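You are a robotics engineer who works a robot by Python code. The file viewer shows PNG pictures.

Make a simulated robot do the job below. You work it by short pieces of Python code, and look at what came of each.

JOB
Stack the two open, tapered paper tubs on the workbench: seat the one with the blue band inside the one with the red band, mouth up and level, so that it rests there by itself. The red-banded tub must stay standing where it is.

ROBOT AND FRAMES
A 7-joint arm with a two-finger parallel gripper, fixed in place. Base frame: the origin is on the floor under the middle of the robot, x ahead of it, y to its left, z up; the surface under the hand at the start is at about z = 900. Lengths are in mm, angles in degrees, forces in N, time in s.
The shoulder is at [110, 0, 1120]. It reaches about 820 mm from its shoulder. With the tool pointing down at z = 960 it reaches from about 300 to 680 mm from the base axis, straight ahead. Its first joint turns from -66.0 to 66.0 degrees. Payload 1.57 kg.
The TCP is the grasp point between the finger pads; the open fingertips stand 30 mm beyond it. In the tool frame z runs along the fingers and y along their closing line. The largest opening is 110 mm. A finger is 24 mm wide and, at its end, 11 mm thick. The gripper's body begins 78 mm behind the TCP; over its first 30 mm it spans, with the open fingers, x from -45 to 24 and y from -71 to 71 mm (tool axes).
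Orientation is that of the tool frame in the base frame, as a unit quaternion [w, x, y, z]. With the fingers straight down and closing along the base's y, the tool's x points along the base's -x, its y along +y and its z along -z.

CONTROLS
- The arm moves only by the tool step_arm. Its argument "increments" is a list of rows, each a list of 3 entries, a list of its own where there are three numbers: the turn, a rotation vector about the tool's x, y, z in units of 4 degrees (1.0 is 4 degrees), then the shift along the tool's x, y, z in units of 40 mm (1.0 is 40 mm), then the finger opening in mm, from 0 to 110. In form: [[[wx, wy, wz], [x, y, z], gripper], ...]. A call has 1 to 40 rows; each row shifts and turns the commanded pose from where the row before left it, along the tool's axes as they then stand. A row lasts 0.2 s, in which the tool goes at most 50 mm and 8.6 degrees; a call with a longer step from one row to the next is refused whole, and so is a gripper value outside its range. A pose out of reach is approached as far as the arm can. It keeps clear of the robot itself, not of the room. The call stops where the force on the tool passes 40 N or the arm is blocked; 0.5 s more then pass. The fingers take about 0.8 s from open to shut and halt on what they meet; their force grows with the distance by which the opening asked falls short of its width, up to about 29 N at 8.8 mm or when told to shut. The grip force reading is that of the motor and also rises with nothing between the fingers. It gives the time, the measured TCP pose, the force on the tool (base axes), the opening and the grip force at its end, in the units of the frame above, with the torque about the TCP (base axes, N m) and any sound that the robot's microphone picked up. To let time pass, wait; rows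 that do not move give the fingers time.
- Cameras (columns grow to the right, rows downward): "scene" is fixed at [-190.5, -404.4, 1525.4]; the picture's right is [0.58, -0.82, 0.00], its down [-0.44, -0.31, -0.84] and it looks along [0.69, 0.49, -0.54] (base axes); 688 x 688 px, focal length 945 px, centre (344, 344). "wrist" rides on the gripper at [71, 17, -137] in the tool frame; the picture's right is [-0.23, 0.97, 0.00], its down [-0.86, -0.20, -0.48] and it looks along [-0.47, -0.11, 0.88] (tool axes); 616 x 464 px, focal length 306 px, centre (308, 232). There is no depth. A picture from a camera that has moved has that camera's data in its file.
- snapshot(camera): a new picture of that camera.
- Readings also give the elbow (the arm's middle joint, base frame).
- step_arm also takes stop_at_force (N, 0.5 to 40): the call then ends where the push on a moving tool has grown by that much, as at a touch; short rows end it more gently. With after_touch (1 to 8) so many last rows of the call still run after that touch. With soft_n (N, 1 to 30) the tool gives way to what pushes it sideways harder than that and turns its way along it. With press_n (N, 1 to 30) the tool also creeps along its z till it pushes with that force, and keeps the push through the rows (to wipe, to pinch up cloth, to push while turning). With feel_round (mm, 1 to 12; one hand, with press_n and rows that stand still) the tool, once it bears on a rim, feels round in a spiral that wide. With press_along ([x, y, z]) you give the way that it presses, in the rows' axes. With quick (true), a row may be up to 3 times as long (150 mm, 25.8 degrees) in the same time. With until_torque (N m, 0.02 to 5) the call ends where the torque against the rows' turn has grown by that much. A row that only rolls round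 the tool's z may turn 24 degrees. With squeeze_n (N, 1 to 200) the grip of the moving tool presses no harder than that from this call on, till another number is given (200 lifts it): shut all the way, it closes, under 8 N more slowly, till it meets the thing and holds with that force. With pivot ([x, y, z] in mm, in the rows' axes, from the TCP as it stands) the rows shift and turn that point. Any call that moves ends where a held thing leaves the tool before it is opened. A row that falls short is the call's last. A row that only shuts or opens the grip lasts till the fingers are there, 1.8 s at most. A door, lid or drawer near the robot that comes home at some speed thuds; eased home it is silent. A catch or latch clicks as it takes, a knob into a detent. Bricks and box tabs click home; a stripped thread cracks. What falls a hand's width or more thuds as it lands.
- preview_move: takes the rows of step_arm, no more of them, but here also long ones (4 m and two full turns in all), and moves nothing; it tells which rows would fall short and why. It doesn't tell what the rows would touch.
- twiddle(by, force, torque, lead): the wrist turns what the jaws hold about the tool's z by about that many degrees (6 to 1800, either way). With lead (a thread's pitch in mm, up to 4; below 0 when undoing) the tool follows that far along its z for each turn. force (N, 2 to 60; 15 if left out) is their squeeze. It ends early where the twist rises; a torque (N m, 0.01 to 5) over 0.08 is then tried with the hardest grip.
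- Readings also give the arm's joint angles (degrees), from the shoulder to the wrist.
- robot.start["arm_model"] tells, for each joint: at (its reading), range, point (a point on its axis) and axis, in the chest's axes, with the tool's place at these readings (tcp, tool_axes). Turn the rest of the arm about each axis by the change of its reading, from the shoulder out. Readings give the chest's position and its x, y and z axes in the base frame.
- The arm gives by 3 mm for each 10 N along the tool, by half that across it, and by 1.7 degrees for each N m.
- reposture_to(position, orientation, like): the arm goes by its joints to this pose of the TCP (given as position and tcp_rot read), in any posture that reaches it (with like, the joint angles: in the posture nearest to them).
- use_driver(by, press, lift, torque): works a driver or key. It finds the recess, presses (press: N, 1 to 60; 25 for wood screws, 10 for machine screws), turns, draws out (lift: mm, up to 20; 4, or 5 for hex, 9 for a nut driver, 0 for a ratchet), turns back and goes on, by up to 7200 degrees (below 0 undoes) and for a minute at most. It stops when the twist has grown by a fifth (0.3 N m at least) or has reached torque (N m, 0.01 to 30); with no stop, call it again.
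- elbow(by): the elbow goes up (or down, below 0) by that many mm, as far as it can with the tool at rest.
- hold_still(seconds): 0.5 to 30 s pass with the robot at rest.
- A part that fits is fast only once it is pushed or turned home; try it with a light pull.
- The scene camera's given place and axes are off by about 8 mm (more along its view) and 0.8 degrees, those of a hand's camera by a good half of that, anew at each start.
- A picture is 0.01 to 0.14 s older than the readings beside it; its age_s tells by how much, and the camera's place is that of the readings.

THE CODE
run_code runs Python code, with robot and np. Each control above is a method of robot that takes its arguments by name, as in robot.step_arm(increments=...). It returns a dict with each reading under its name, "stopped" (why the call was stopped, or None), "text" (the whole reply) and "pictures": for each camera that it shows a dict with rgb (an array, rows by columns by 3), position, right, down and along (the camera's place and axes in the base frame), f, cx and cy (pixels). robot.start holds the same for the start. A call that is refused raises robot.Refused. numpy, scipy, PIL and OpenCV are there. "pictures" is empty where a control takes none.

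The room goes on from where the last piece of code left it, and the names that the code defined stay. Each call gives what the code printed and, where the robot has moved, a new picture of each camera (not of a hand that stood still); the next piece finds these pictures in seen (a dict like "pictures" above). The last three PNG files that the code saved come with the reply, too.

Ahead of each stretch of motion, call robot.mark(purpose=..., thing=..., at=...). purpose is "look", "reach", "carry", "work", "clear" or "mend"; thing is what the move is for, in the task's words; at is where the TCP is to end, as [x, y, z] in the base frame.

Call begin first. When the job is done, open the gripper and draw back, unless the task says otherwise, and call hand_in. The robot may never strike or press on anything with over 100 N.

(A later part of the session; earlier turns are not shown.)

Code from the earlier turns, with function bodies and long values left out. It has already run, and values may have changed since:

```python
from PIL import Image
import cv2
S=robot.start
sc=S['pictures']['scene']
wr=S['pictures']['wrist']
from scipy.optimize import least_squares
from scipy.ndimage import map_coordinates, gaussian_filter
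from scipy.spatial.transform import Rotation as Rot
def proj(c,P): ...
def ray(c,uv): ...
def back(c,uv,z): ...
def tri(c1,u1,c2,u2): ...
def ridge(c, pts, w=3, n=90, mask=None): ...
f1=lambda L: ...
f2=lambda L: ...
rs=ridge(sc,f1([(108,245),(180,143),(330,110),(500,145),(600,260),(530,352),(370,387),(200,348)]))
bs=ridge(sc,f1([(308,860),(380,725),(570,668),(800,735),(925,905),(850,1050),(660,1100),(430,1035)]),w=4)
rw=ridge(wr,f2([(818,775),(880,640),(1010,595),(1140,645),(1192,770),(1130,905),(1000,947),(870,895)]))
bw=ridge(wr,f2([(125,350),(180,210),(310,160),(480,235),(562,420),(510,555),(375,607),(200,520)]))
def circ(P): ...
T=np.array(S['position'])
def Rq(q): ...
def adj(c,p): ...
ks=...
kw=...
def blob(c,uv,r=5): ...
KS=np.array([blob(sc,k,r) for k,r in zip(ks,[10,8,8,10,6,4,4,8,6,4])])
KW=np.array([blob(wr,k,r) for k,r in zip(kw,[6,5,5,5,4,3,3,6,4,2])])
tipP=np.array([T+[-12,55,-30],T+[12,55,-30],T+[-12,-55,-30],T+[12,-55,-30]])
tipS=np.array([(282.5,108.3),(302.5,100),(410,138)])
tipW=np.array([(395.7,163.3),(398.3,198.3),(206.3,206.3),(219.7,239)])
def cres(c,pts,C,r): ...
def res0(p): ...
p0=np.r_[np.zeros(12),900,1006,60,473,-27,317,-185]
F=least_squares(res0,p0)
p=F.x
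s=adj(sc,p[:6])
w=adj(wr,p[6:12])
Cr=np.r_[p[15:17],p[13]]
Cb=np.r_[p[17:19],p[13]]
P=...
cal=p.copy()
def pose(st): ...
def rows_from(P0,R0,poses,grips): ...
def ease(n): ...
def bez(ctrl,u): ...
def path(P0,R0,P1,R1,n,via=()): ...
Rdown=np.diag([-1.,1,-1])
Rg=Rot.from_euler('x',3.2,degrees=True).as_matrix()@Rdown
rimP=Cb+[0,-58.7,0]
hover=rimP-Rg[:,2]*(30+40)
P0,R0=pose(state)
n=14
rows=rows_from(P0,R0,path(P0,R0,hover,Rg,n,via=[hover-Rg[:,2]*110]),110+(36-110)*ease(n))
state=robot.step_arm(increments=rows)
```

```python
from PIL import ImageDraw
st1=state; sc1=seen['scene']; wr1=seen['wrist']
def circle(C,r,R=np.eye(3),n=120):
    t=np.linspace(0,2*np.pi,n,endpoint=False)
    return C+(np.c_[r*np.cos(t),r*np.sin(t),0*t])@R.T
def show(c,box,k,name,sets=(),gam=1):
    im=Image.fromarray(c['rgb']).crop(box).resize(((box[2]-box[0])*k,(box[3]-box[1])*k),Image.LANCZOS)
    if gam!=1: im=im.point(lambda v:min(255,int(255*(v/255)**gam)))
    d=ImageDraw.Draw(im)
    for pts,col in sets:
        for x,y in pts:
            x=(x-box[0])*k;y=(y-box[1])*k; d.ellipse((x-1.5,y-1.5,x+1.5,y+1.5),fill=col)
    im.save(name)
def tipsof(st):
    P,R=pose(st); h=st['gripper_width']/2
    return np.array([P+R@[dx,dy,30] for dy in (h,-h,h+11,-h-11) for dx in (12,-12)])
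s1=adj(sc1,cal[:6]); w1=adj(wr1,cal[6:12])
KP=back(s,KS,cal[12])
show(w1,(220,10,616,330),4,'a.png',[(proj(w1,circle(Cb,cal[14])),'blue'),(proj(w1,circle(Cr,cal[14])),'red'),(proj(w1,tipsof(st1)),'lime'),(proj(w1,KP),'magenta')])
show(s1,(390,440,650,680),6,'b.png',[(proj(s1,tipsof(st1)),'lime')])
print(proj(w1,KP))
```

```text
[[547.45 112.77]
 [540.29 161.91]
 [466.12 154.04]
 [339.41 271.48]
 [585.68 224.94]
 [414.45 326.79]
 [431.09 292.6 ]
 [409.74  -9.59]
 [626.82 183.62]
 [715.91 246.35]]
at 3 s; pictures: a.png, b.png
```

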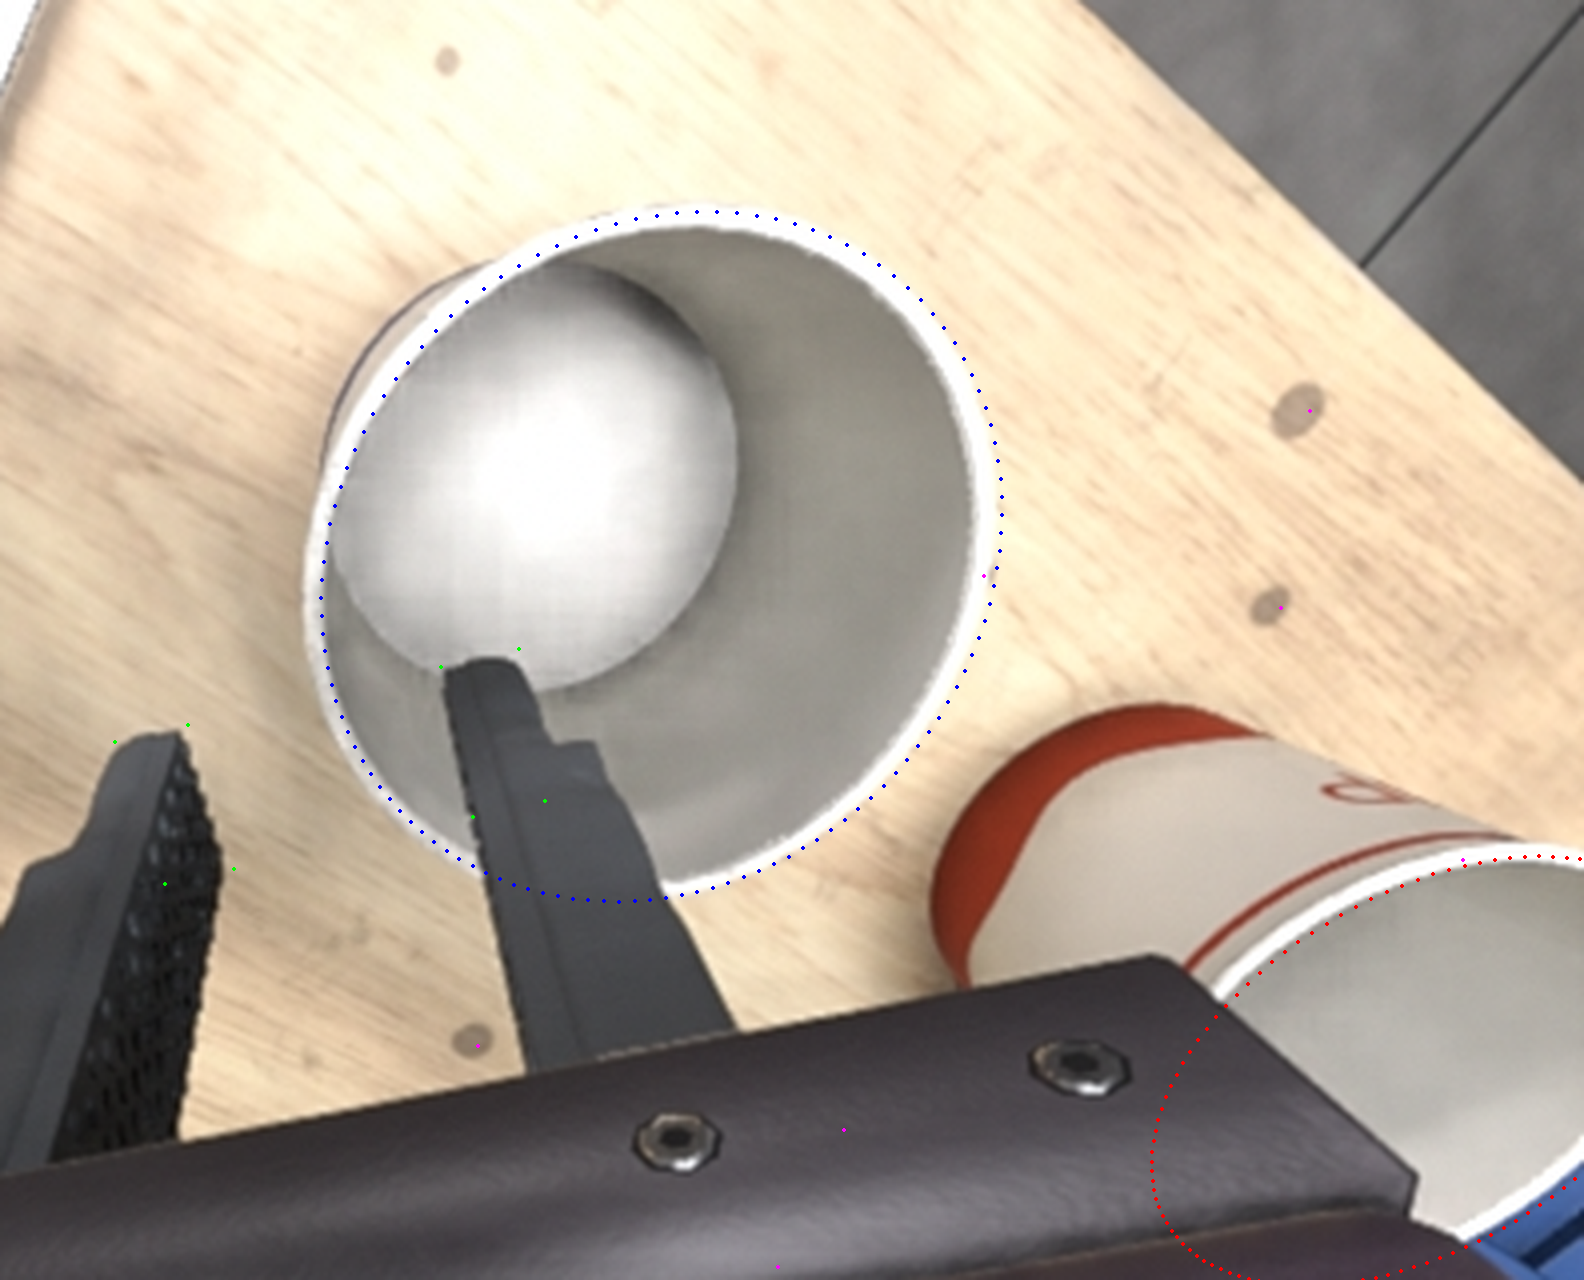

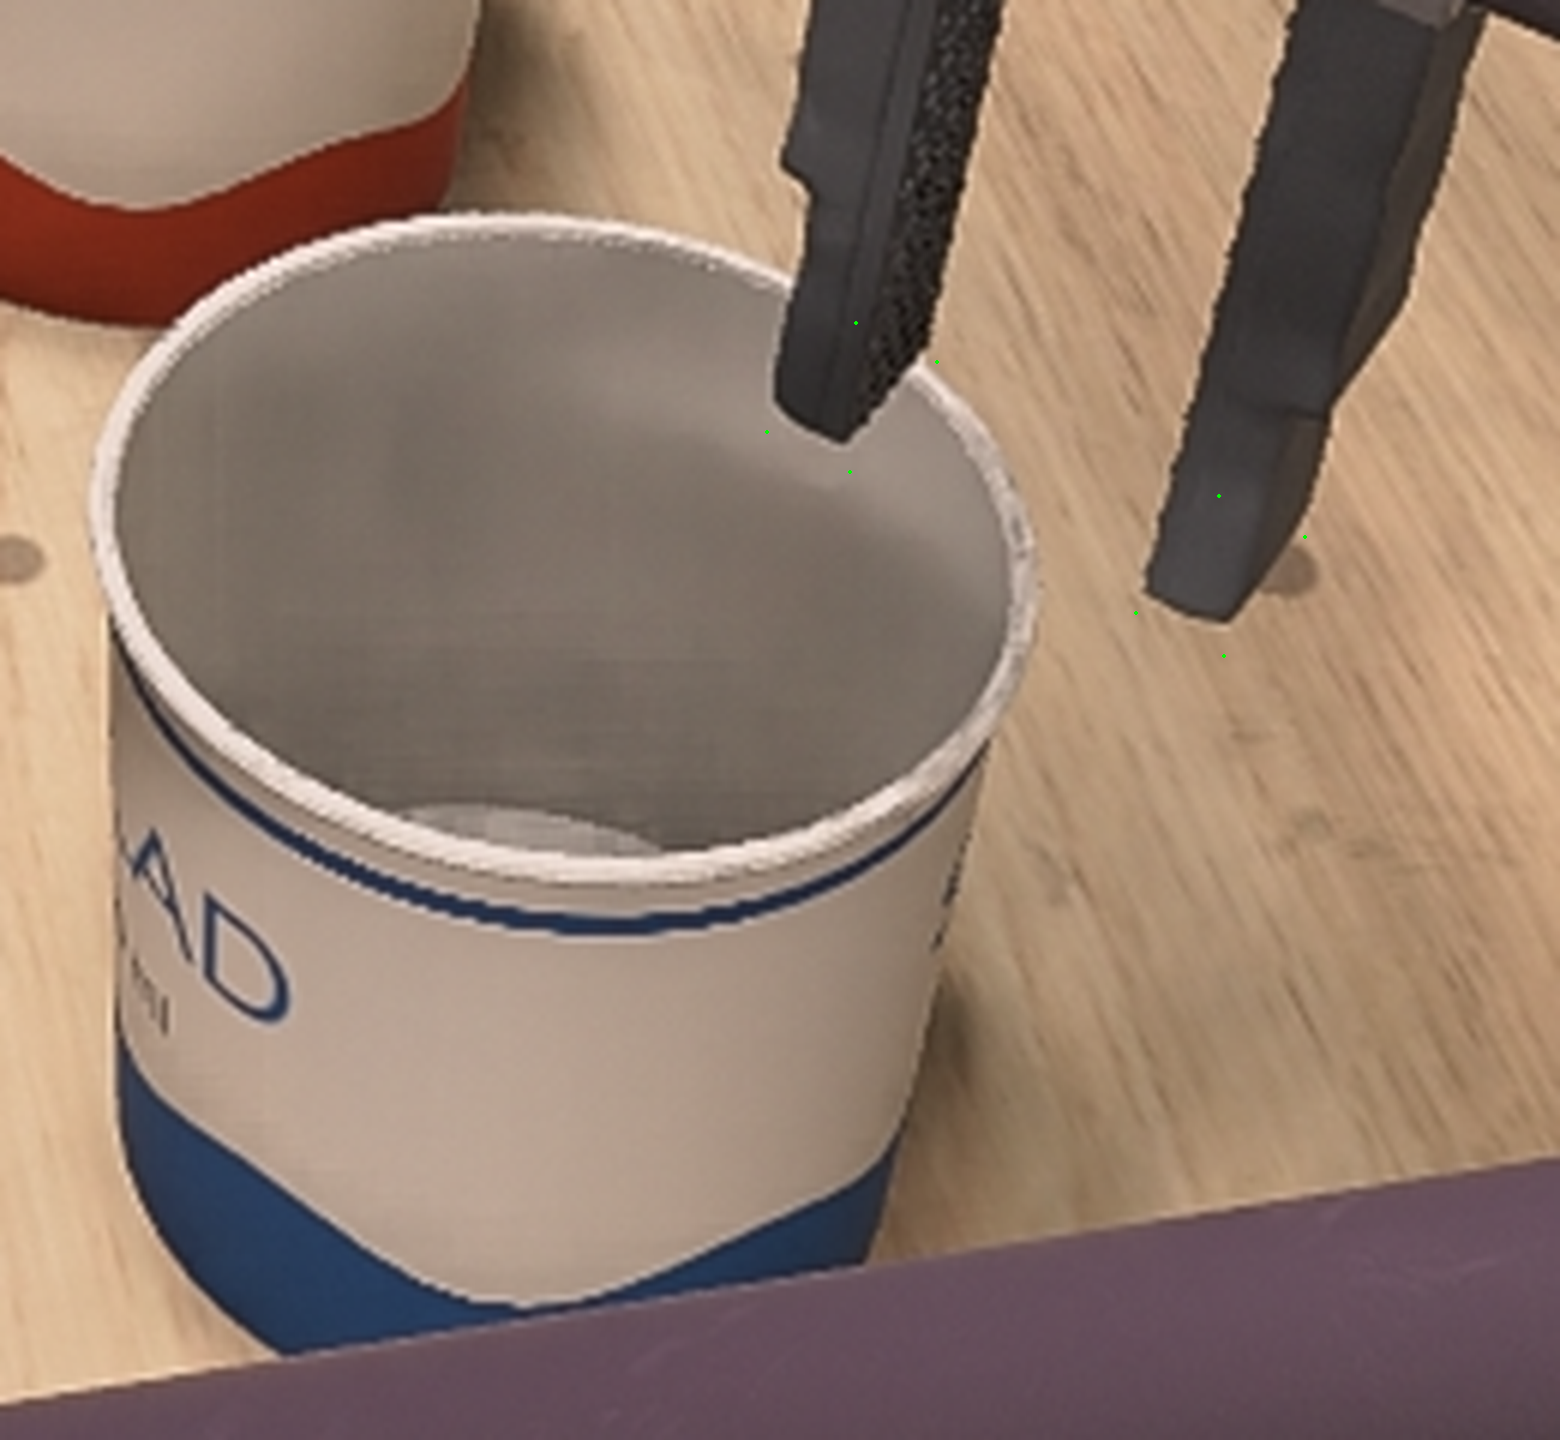

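```python
def edge_mid(c,pred,w=6,keep=None):
    # middle of the bright bead between its two edges, along normals of predicted closed curve
    g=c['rgb'].astype(float)[:,:,2]
    out=[]
    tang=np.roll(pred,-1,0)-np.roll(pred,1,0)
    for i,(p_,t) in enumerate(zip(pred,tang)):
        if keep is not None and not keep(p_): continue
        nn=np.array([t[1],-t[0]])/np.linalg.norm(t)
        ss=np.linspace(-w,w,int(20*w)+1); q=p_+np.outer(ss,nn)
        if q.min()<1 or q[:,0].max()>g.shape[1]-1 or q[:,1].max()>g.shape[0]-1: continue
        v=map_coordinates(g,[q[:,1]-.5,q[:,0]-.5],order=1)
        m=np.argmax(gaussian_filter(v,8)); 
        if m<8 or m>len(v)-8: continue
        lo,hi=v[:m].min(),v[m:].min()
        if v[m]-max(lo,hi)<15: continue
        a=m
        while v[a]>(v[m]+lo)/2: a-=1
        b=m
        while v[b]>(v[m]+hi)/2: b+=1
        out.append(p_+nn*(ss[a]+ss[b])/2)
    return np.array(out)
bw1=edge_mid(wr1,proj(w1,circle(Cb,cal[14]))+[-2.5,-.5],keep=lambda q:not(334<q[0]<392 and q[1]>200) and not (q[0]<345 and q[1]<135))
rw1=edge_mid(wr1,proj(w1,circle(Cr,cal[14]))+[-2.5,-.5],keep=lambda q:(q[1]<255 and q[0]>527) or (q[0]>590))
show(w1,(220,10,616,330),4,'a.png',[(bw1,'blue'),(rw1,'red')])
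K1i=[0,1,3]; KW1=np.array([blob(wr1,(220+x/4,10+y/4),r) for x,y,r in[(1298,409,11),(1270,605,9),(472,1040,8)]])
kx0=blob(wr,f2([(335,37)])[0],3); kx1=blob(wr1,(220+447/4,10+61/4),6)
tS1=np.array([(390+x/6,440+y/6) for x,y in[(845,445),(930,345),(1143,592)]])
tW1=np.array([(220+x/4,10+y/4) for x,y in[(442,668),(179,731),(223,858)]])
def tp(st,spec,hw,L,dy):
    P,R=pose(st); h=st['gripper_width']/2+dy
    return np.array([P+R@[a*hw,b*h,L] for a,b in spec])
def res1(p):
    s=adj(sc,p[:6]); w=adj(adj(wr,p[6:12]),p[22:28]); w1=adj(adj(wr1,p[6:12]),p[28:34]); zt,zr,r=p[12:15]
    Cr=np.r_[p[15:17],zr]; Cb=np.r_[p[17:19],zr]; g=p[19:22]
    o=[p[:6]/[5,5,8,.5,.5,.5],p[6:12]/[3,3,4,.3,.3,.3],[(zt-900)/5],(g-[12,30,0])/[1.5,.7,.5],p[22:34]/np.tile([.3,.3,.3,.1,.1,.1],2)]
    o+=[(proj(s,tp(S,[(1,1),(-1,1),(1,-1)],*g))-tipS).ravel()/1.0,(proj(w,tp(S,[(1,1),(-1,1),(1,-1),(-1,-1)],*g))-tipW).ravel()/1.0]
    o+=[(proj(s,tp(st1,[(1,1),(-1,1),(1,-1)],*g))-tS1).ravel()/1.0,(proj(w1,tp(st1,[(1,1),(1,-1),(-1,-1)],*g))-tW1).ravel()/1.0]
    KP=back(s,KS,zt)
    o+=[(proj(w,KP)-KW).ravel()/.3,(proj(w1,KP[K1i])-KW1).ravel()/.4,(proj(w,back(w1,kx1,zt))-kx0).ravel()/.4]
    for c,pts,C in((s,rs,Cr),(s,bs,Cb),(w,rw,Cr),(w,bw,Cb),(w1,bw1,Cb),(w1,rw1,Cr)): o+=[cres(c,pts,C,r)/1.2]
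    return np.concatenate(o)
F=least_squares(res1,np.r_[cal,12,30,0,np.zeros(12)],loss='soft_l1'); p=F.x; print(p,2*F.cost); print(np.sqrt(np.diag(np.linalg.inv(F.jac.T@F.jac))))
print(F.fun[28:82])
cal1=p.copy(); s=adj(sc,p[:6]); w1=adj(adj(wr1,p[6:12]),p[28:34])
Cr=np.r_[p[15:17],p[13]]; Cb=np.r_[p[17:19],p[13]]
P=back(s,f1([(135,630),(160,672),(200,703),(260,728),(330,738),(540,645)]),p[12]); print('red foot',np.linalg.norm(P[:,:2]-Cr[:2],axis=1))
P=back(s,f1([(328,1310),(365,1372),(425,1420),(820,1355)]),p[12]); print('blue foot',np.linalg.norm(P[:,:2]-Cb[:2],axis=1))
P=back(w1,[(220+x/4,10+y/4) for x,y in[(930,905),(960,815),(1050,735),(1160,703)]],p[12]); print('red foot w',np.linalg.norm(P[:,:2]-Cr[:2],axis=1))
```

```text
[   1.57   -7.07    0.88   -0.01   -0.14    0.16    1.99    2.29    0.08
    0.15    0.46    0.53  898.93 1012.39   59.43  474.37  -21.19  318.38
 -176.38   11.17   30.06    0.79   -0.18    0.      0.07    0.01    0.05
    0.03    0.2     0.02   -0.07    0.     -0.01   -0.  ] 36.004791435809175
[1.82 1.06 1.17 0.06 0.15 0.08 0.49 0.59 0.94 0.12 0.12 0.15 1.16 0.95
 0.12 0.85 0.57 0.53 0.31 0.31 0.69 0.25 0.34 0.27 0.3  0.08 0.09 0.08
 0.35 0.27 0.3  0.08 0.08 0.08]
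[ 0.49 -0.7  -1.23 -0.34 -0.05  0.14 -1.55 -0.08 -0.44  1.2  -0.65  0.09
 -0.33 -0.77 -0.26  0.63 -0.97  0.29 -0.42  0.23  0.35  0.52  0.88 -0.14
  0.6   1.32  0.08 -0.35 -0.09  0.04  0.12  0.02 -0.05 -0.29 -0.28 -0.25
  0.03  0.13  0.25 -0.11  0.36  0.31  0.1  -0.36 -0.03  0.01 -0.54  0.
 -0.44 -0.26 -0.31  0.06 -0.16  0.22]
red foot [53.34 53.58 53.36 53.06 52.33 53.92]
blue foot [53.6  53.4  52.44 53.71]
red foot w [52.85 52.35 51.53 52.64]
at 3 s; pictures: a.png
```

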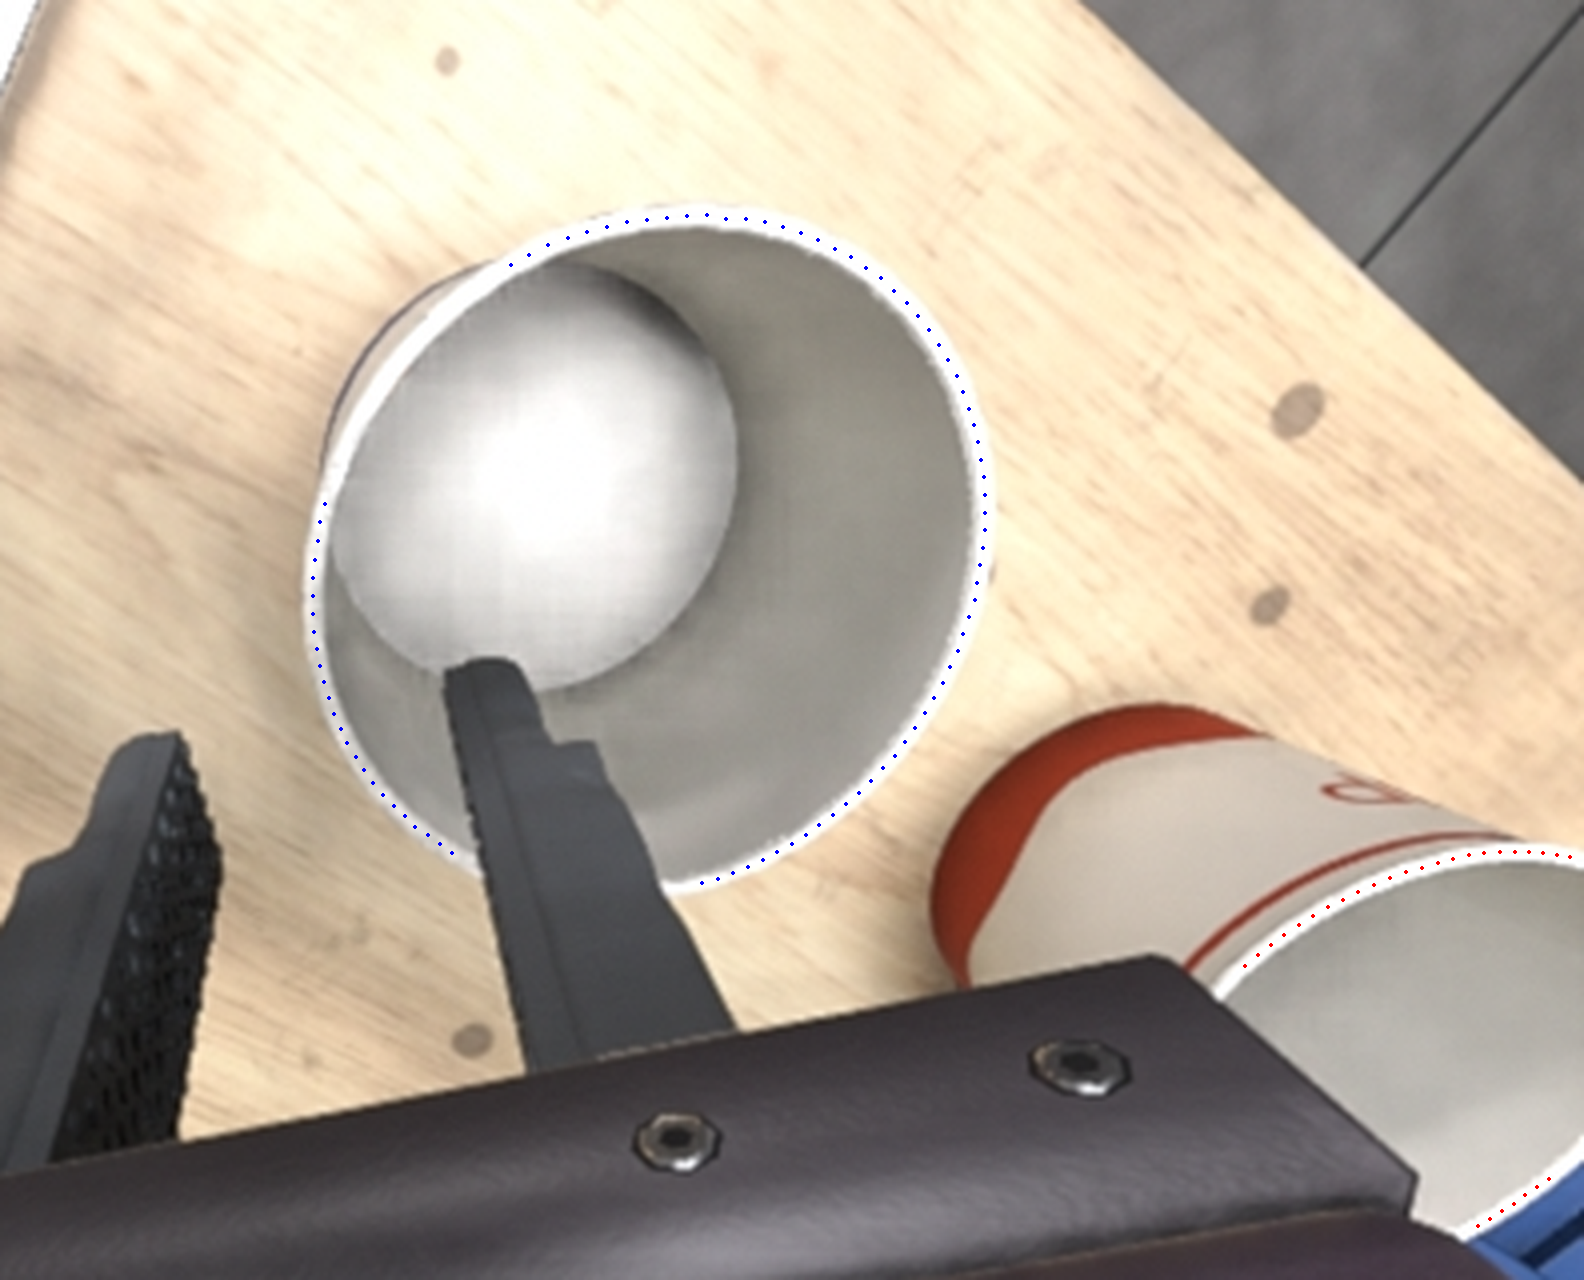

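```python
rimP=Cb+[0,-58.8,0]
grasp=rimP-Rg[:,2]*(30-13.2)
P0,R0=pose(state)
n=6
rows=rows_from(P0,R0,path(P0,R0,grasp,Rg,n),36+(20-36)*ease(n))+[[[0,0,0],[0,0,0],0]]
robot.mark(purpose='reach',thing='blue-banded tub',at=grasp.round(1).tolist())
state=robot.step_arm(increments=rows,squeeze_n=15); print(grasp,state['text'])
```

```text
[ 318.38 -236.12 1029.16] clock: 6.1
position: [319.7, -236.5, 1028.4]
tcp_rot: [0.001, -0.003, 0.999, 0.032]
ft_force: [0.3, 0.8, -0.8]
ft_torque: [-0.02, -0.02, -0.02]
gripper_width: 3.8
finger_force: 20.8
joint angles: [26.4, 22.2, -20.9, 115.1, 14.1, 47.4, -56.3]
elbow: [237.0, -74.4, 1422.9]
joints allow a turn about the tool's z of: [280.0, -140.0]
chest position: [109.9, -0.0, 1120.6]
chest axes: [[1.0, 0.0, 0.0], [0.0, 1.0, 0.0], [0.0, 0.0, 1.0]]
at 6 s; pictures: scene, wrist
```

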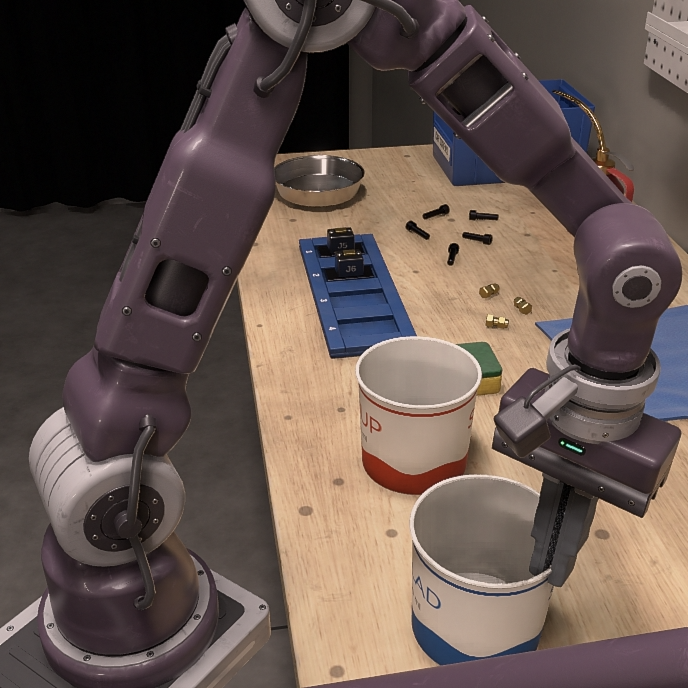

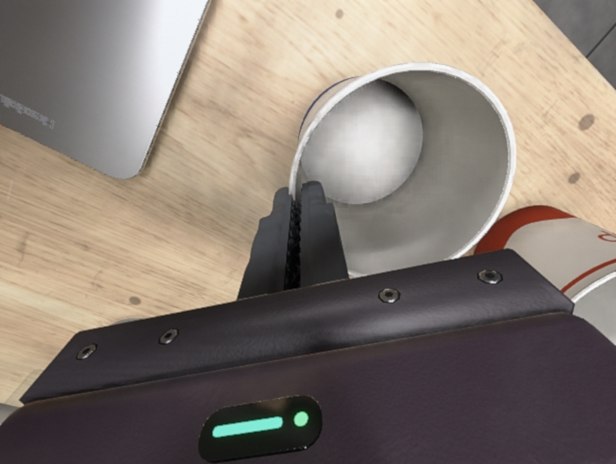

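```python
st2=state; sc2=seen['scene']; wr2=seen['wrist']
s2=adj(sc2,cal1[:6]); w2=adj(wr2,cal1[6:12]); RR=cal1[14]; H=cal1[13]-cal1[12]
def tilt(a): return Rot.from_rotvec(np.radians([a[0],a[1],0])).as_matrix()
def cres3(c,pts,C,R,r):
    d=ray(c,pts); n=R[:,2]; t=((C-c['position'])@n)/(d@n); P=c['position']+d*t[:,None]
    return (np.linalg.norm(P-C,axis=1)-r)*c['f']/t
def fitrim(obs,x0):
    F=least_squares(lambda x:np.concatenate([cres3(c,pts,x[:3],tilt(x[3:5]),RR) for c,pts in obs]),x0,loss='soft_l1',f_scale=.5)
    return F.x,np.std(F.fun),np.sqrt(np.diag(np.linalg.inv(F.jac.T@F.jac)))*.5
def ell(pts,n=120):
    (x0,y0),(A,B),an=cv2.fitEllipse(np.array(pts,np.float32)); an=np.radians(an); t=np.linspace(0,2*np.pi,n,endpoint=False)
    return np.c_[A/2*np.cos(t),B/2*np.sin(t)]@np.array([[np.cos(an),np.sin(an)],[-np.sin(an),np.cos(an)]])+[x0,y0]
keepw=lambda q:q[1]<245 and not(q[0]<360 and q[1]>175)
bw2=edge_mid(wr2,ell([(293,180),(320,115),(370,76),(420,66),(480,90),(512,155),(495,220),(465,253)]),w=8,keep=keepw)
bs2=edge_mid(sc2,ell([(412,523),(430,491),(478,477),(530,489),(440,569),(495,586),(525,583)]),w=6,keep=lambda q:q[0]<526)
x,sd,er=fitrim([(s2,bs2),(w2,bw2)],np.r_[Cb,0,0]); print(x,sd,er)
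print(fitrim([(w2,bw2)],x),fitrim([(s2,bs2)],x))
Rt=tilt(x[3:5]); foot=circle(x[:3]-Rt[:,2]*H,53,Rt)
show(w2,(220,30,616,330),4,'a.png',[(bw2,'blue'),(proj(w2,circle(x[:3],RR,Rt)),'red'),(proj(w2,foot),'lime')])
show(s2,(390,440,650,680),6,'b.png',[(bs2,'blue'),(proj(s2,circle(x[:3],RR,Rt)),'red'),(proj(s2,foot),'lime')])
P,R=pose(st2); Cin=R.T@(x[:3]-P); Nin=R.T@Rt[:,2]; print(Cin,np.degrees(Nin))
```

```text
[ 320.29 -180.38 1012.97    0.92   -0.6 ] 0.528394233324047 [0.07 0.09 0.12 0.14 0.09]
(array([ 320.36, -180.96, 1013.39,    1.19,   -0.31]), np.float64(0.2566243166113089), array([0.08, 0.22, 0.77, 0.58, 0.29])) (array([ 319.41, -180.11, 1013.69,    1.18,   -0.26]), np.float64(0.237099016573821), array([2.1 , 1.15, 2.27, 0.19, 0.24]))
[-0.89 55.01 18.99] [  0.48   2.76 -57.23]
at 6 s; pictures: a.png, b.png
```

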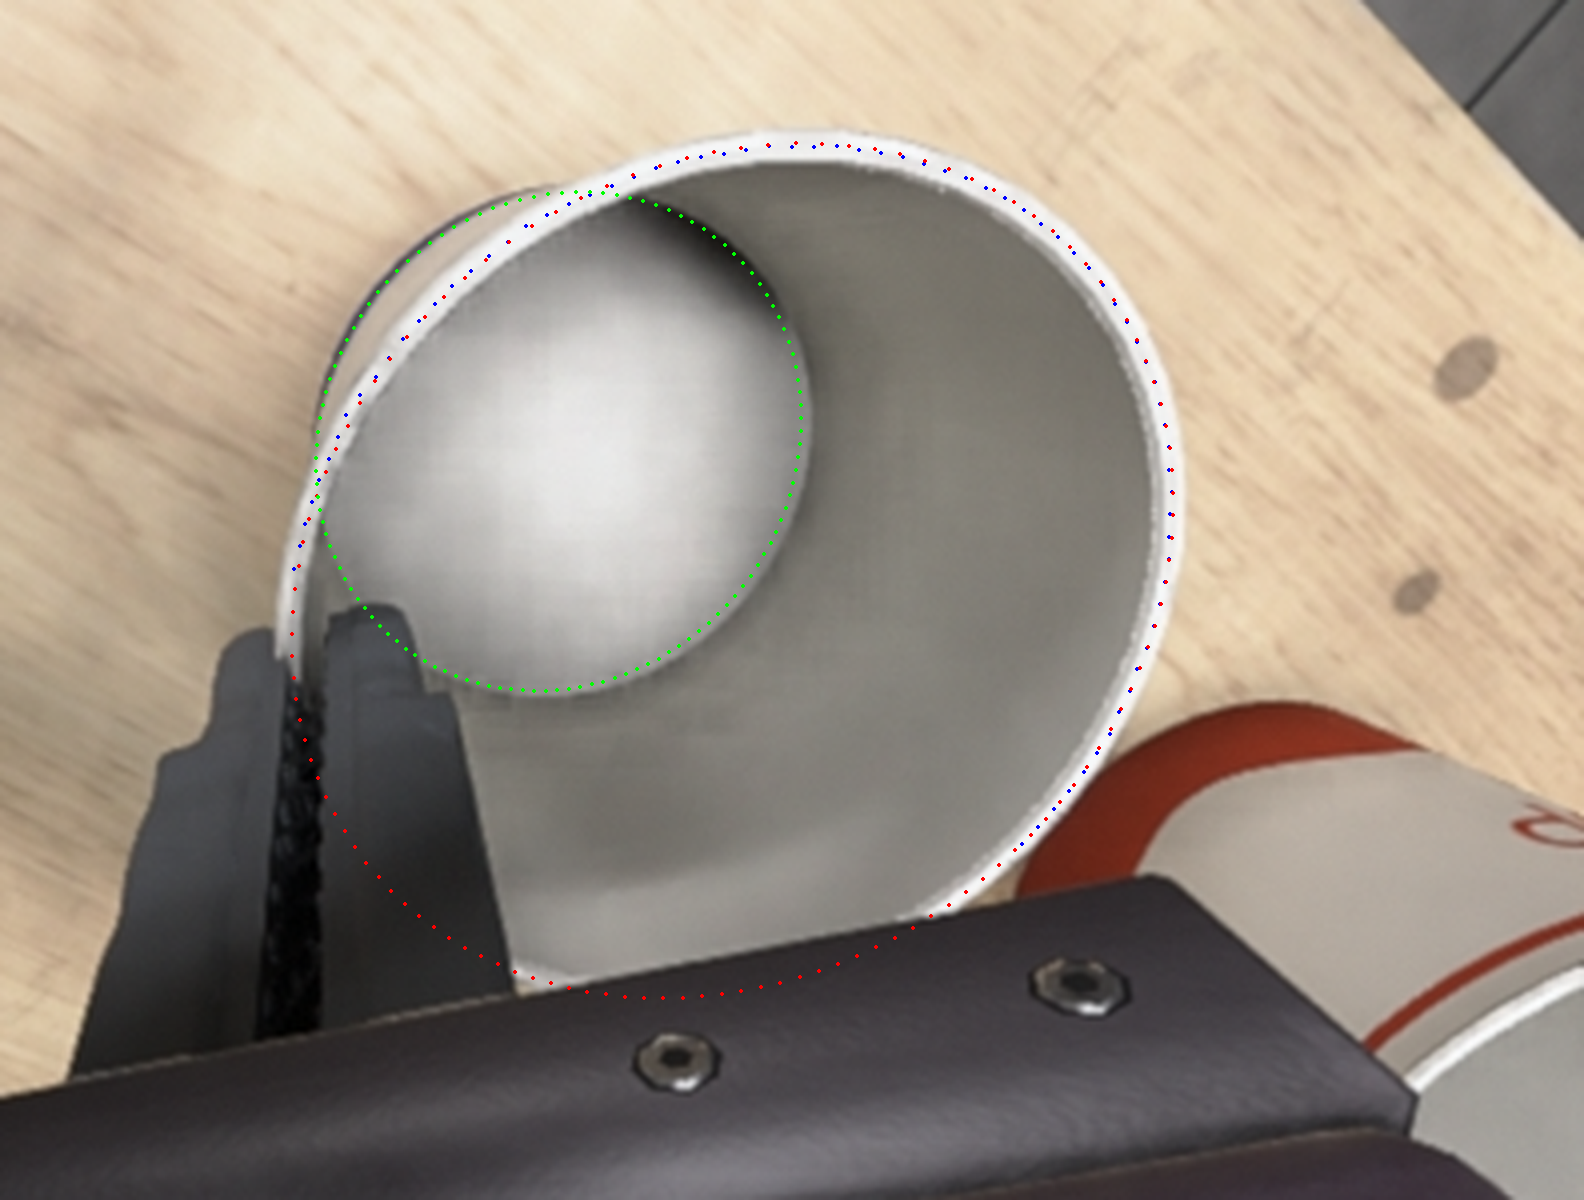

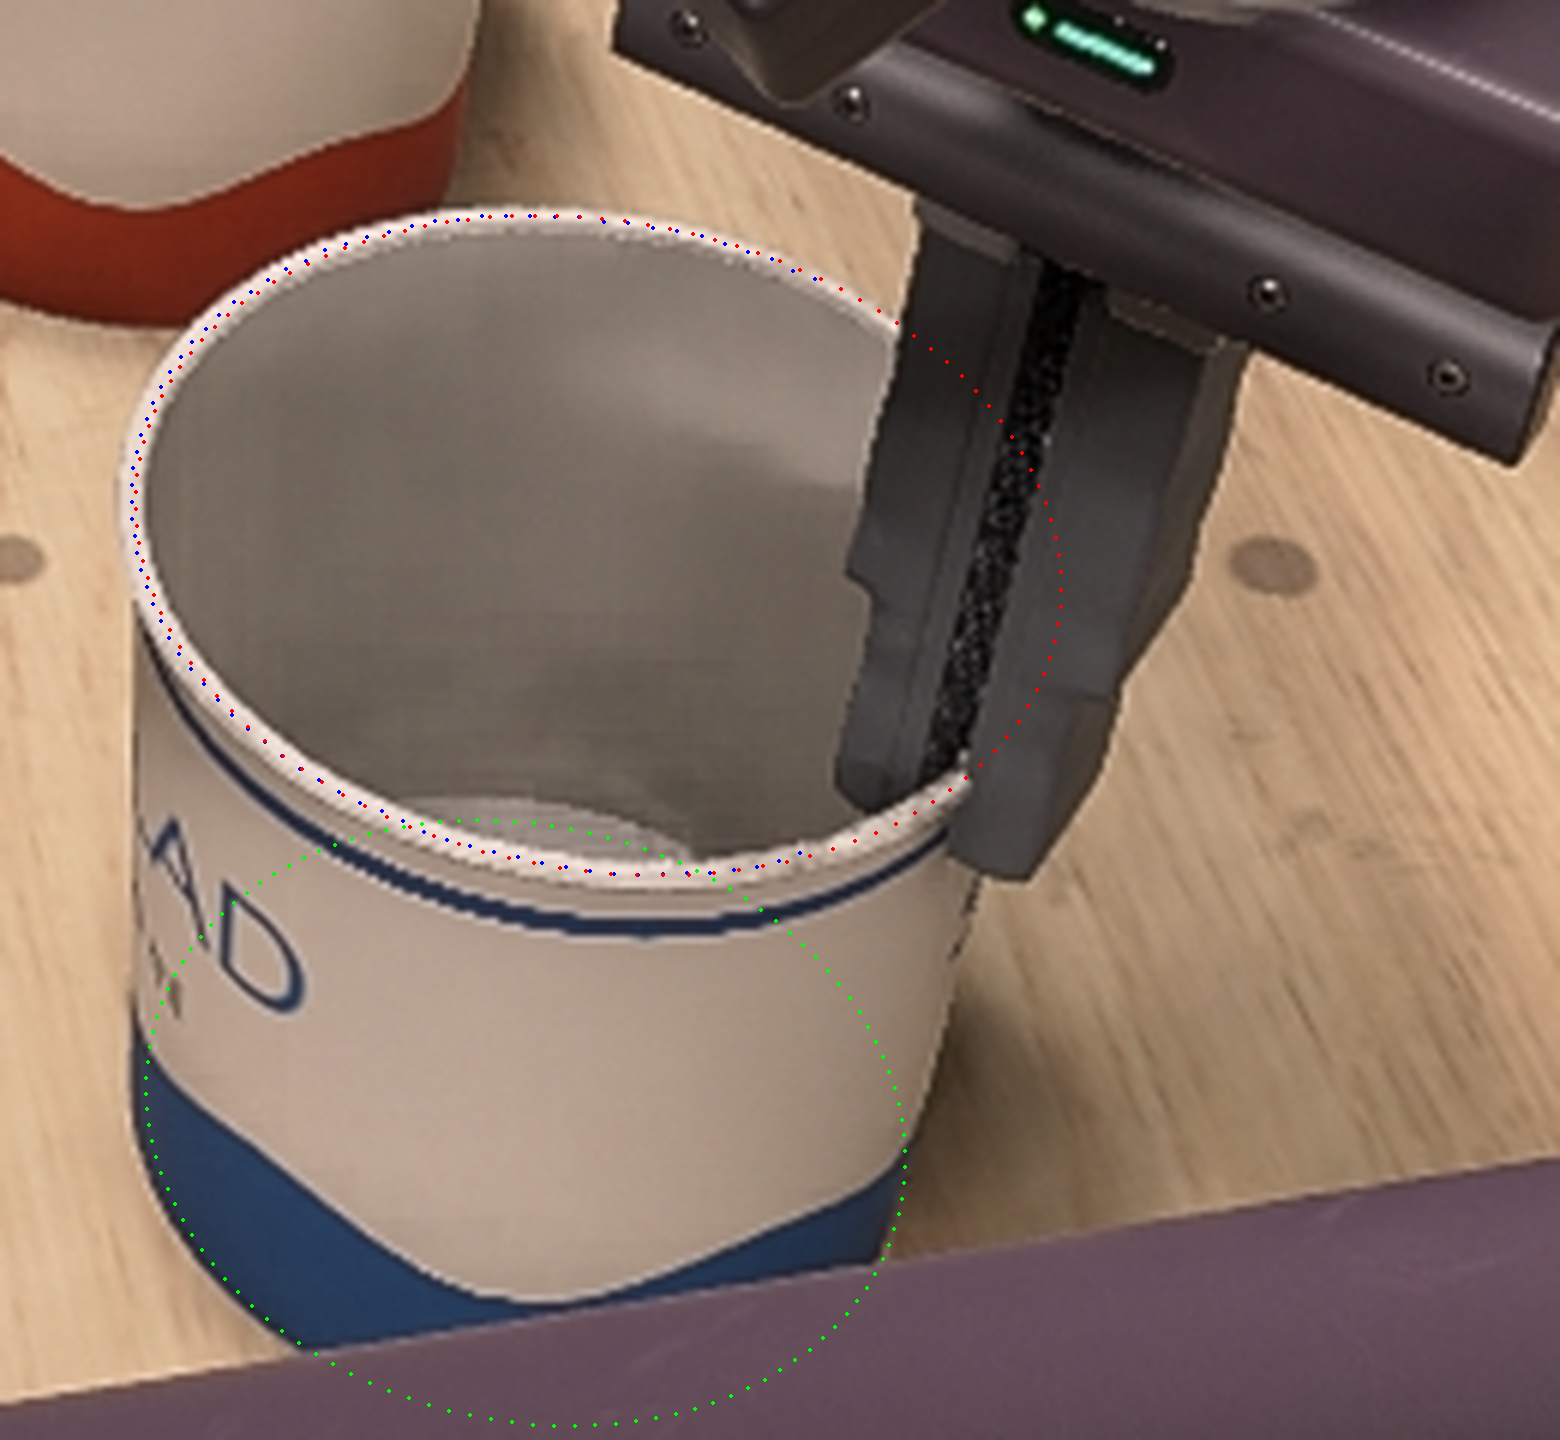

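```python
def level_pose(Rcur,Cin,Nin,Ctarget):
    n=Rcur@Nin; ax=np.cross(n,[0,0,1]); Rn=Rot.from_rotvec(ax/np.linalg.norm(ax)*np.arcsin(np.linalg.norm(ax))).as_matrix()@Rcur
    return Ctarget-Rn@Cin,Rn
P0,R0=pose(state)
P1,R1=level_pose(R0,Cin,Nin,Cr+[0,0,H+20])
poses=path(P0,R0,P1,R1,20,via=[P0+[0,0,150],P0+[0,0,190],P1+[-30,-30,55]])
for P,R in poses:
    c=P+R@Cin; print((np.linalg.norm(c[:2]-Cr[:2])).round(0),(c[2]-H-Cr[2]).round(0),end=' | ')
rows=rows_from(P0,R0,poses,[0]*20)
pv=robot.preview_move(increments=rows)['text']; print(pv)
if 'every row' in pv:
    robot.mark(purpose='carry',thing='blue-banded tub',at=P1.round(1).tolist())
    state=robot.step_arm(increments=rows); print(P1,state['text'])
```

```text
222.0 -110.0 | 222.0 -103.0 | 222.0 -91.0 | 221.0 -75.0 | 221.0 -57.0 | 219.0 -35.0 | 215.0 -12.0 | 207.0 12.0 | 192.0 34.0 | 170.0 48.0 | 144.0 56.0 | 117.0 59.0 | 92.0 58.0 | 69.0 54.0 | 48.0 49.0 | 30.0 42.0 | 16.0 34.0 | 7.0 27.0 | 2.0 22.0 | 0.0 20.0 | every row is in reach
[ 473.94  -77.06 1162.17] clock: 10.4
position: [473.5, -75.2, 1161.8]
tcp_rot: [-0.004, -0.003, 1.0, 0.022]
ft_force: [0.3, 0.3, -0.6]
ft_torque: [-0.02, 0.01, -0.01]
gripper_width: 3.8
finger_force: 15.0
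joint angles: [-1.1, 18.6, -10.3, 84.9, 5.8, 77.7, -10.2]
elbow: [243.5, -2.0, 1432.8]
joints allow a turn about the tool's z of: [230.0, -170.0]
chest position: [109.9, -0.0, 1120.6]
chest axes: [[1.0, 0.0, 0.0], [0.0, 1.0, 0.0], [0.0, 0.0, 1.0]]
at 10 s; pictures: scene, wrist
```

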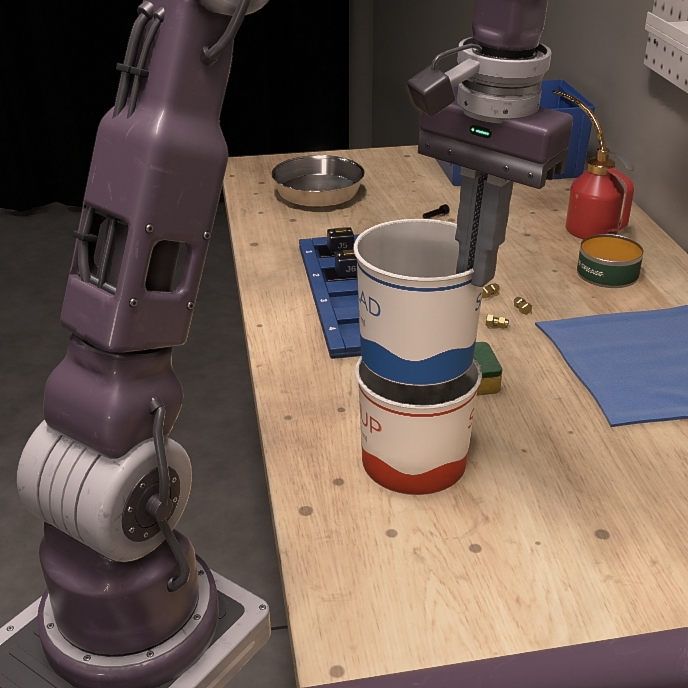

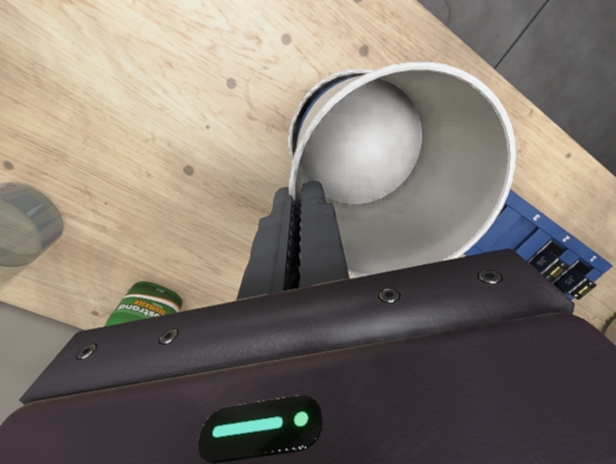

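```python
st3=state; sc3=seen['scene']; wr3=seen['wrist']
s3=adj(sc3,cal1[:6]); w3=adj(wr3,cal1[6:12])
P,R=pose(st3); c=P+R@Cin; nrm=R@Nin; x0=np.r_[c,np.degrees(-nrm[1]),np.degrees(nrm[0])]; print('pred',x0)
bw3=edge_mid(wr3,proj(w3,circle(c,RR,tilt(x0[3:]))),w=8,keep=keepw)
bs3=edge_mid(sc3,proj(s3,circle(c,RR,tilt(x0[3:]))),w=5,keep=lambda q:q[0]<453)
x,sd,er=fitrim([(s3,bs3),(w3,bw3)],x0); print(x,sd,er)
print(fitrim([(w3,bw3)],x),fitrim([(s3,bs3)],x))
Rt=tilt(x[3:5]); foot=circle(x[:3]-Rt[:,2]*H,53,Rt); print('foot',foot.mean(0),'red',Cr)
KP=back(s3,KS,cal1[12])
show(w3,(260,20,460,200),8,'a.png',[(proj(w3,circle(x[:3],RR,Rt)),'blue'),(proj(w3,foot),'lime'),(proj(w3,circle(Cr,RR)),'red'),(proj(w3,KP),'magenta')])
show(s3,(330,200,520,440),7,'b.png',[(proj(s3,circle(x[:3],RR,Rt)),'blue'),(proj(s3,foot),'lime'),(proj(s3,circle(Cr,RR)),'red'),(proj(s3,tipsof(st3)),'yellow')])
```

```text
pred [ 473.92  -19.4  1145.25   -0.23   -0.03]
[ 473.68  -18.7  1144.93    0.26    0.78] 0.8259905277055841 [0.06 0.09 0.07 0.11 0.07]
(array([ 473.59,  -19.38, 1147.24,    0.02,    0.76]), np.float64(0.31839392736703503), array([0.07, 0.24, 0.82, 0.58, 0.31])) (array([ 470.78,  -21.36, 1146.83,   -0.18,    0.73]), np.float64(0.3644144371082492), array([3.53, 2.37, 2.15, 0.12, 0.15]))
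foot [ 472.13  -18.18 1031.48] red [ 474.37  -21.19 1012.39]
at 10 s; pictures: a.png, b.png
```

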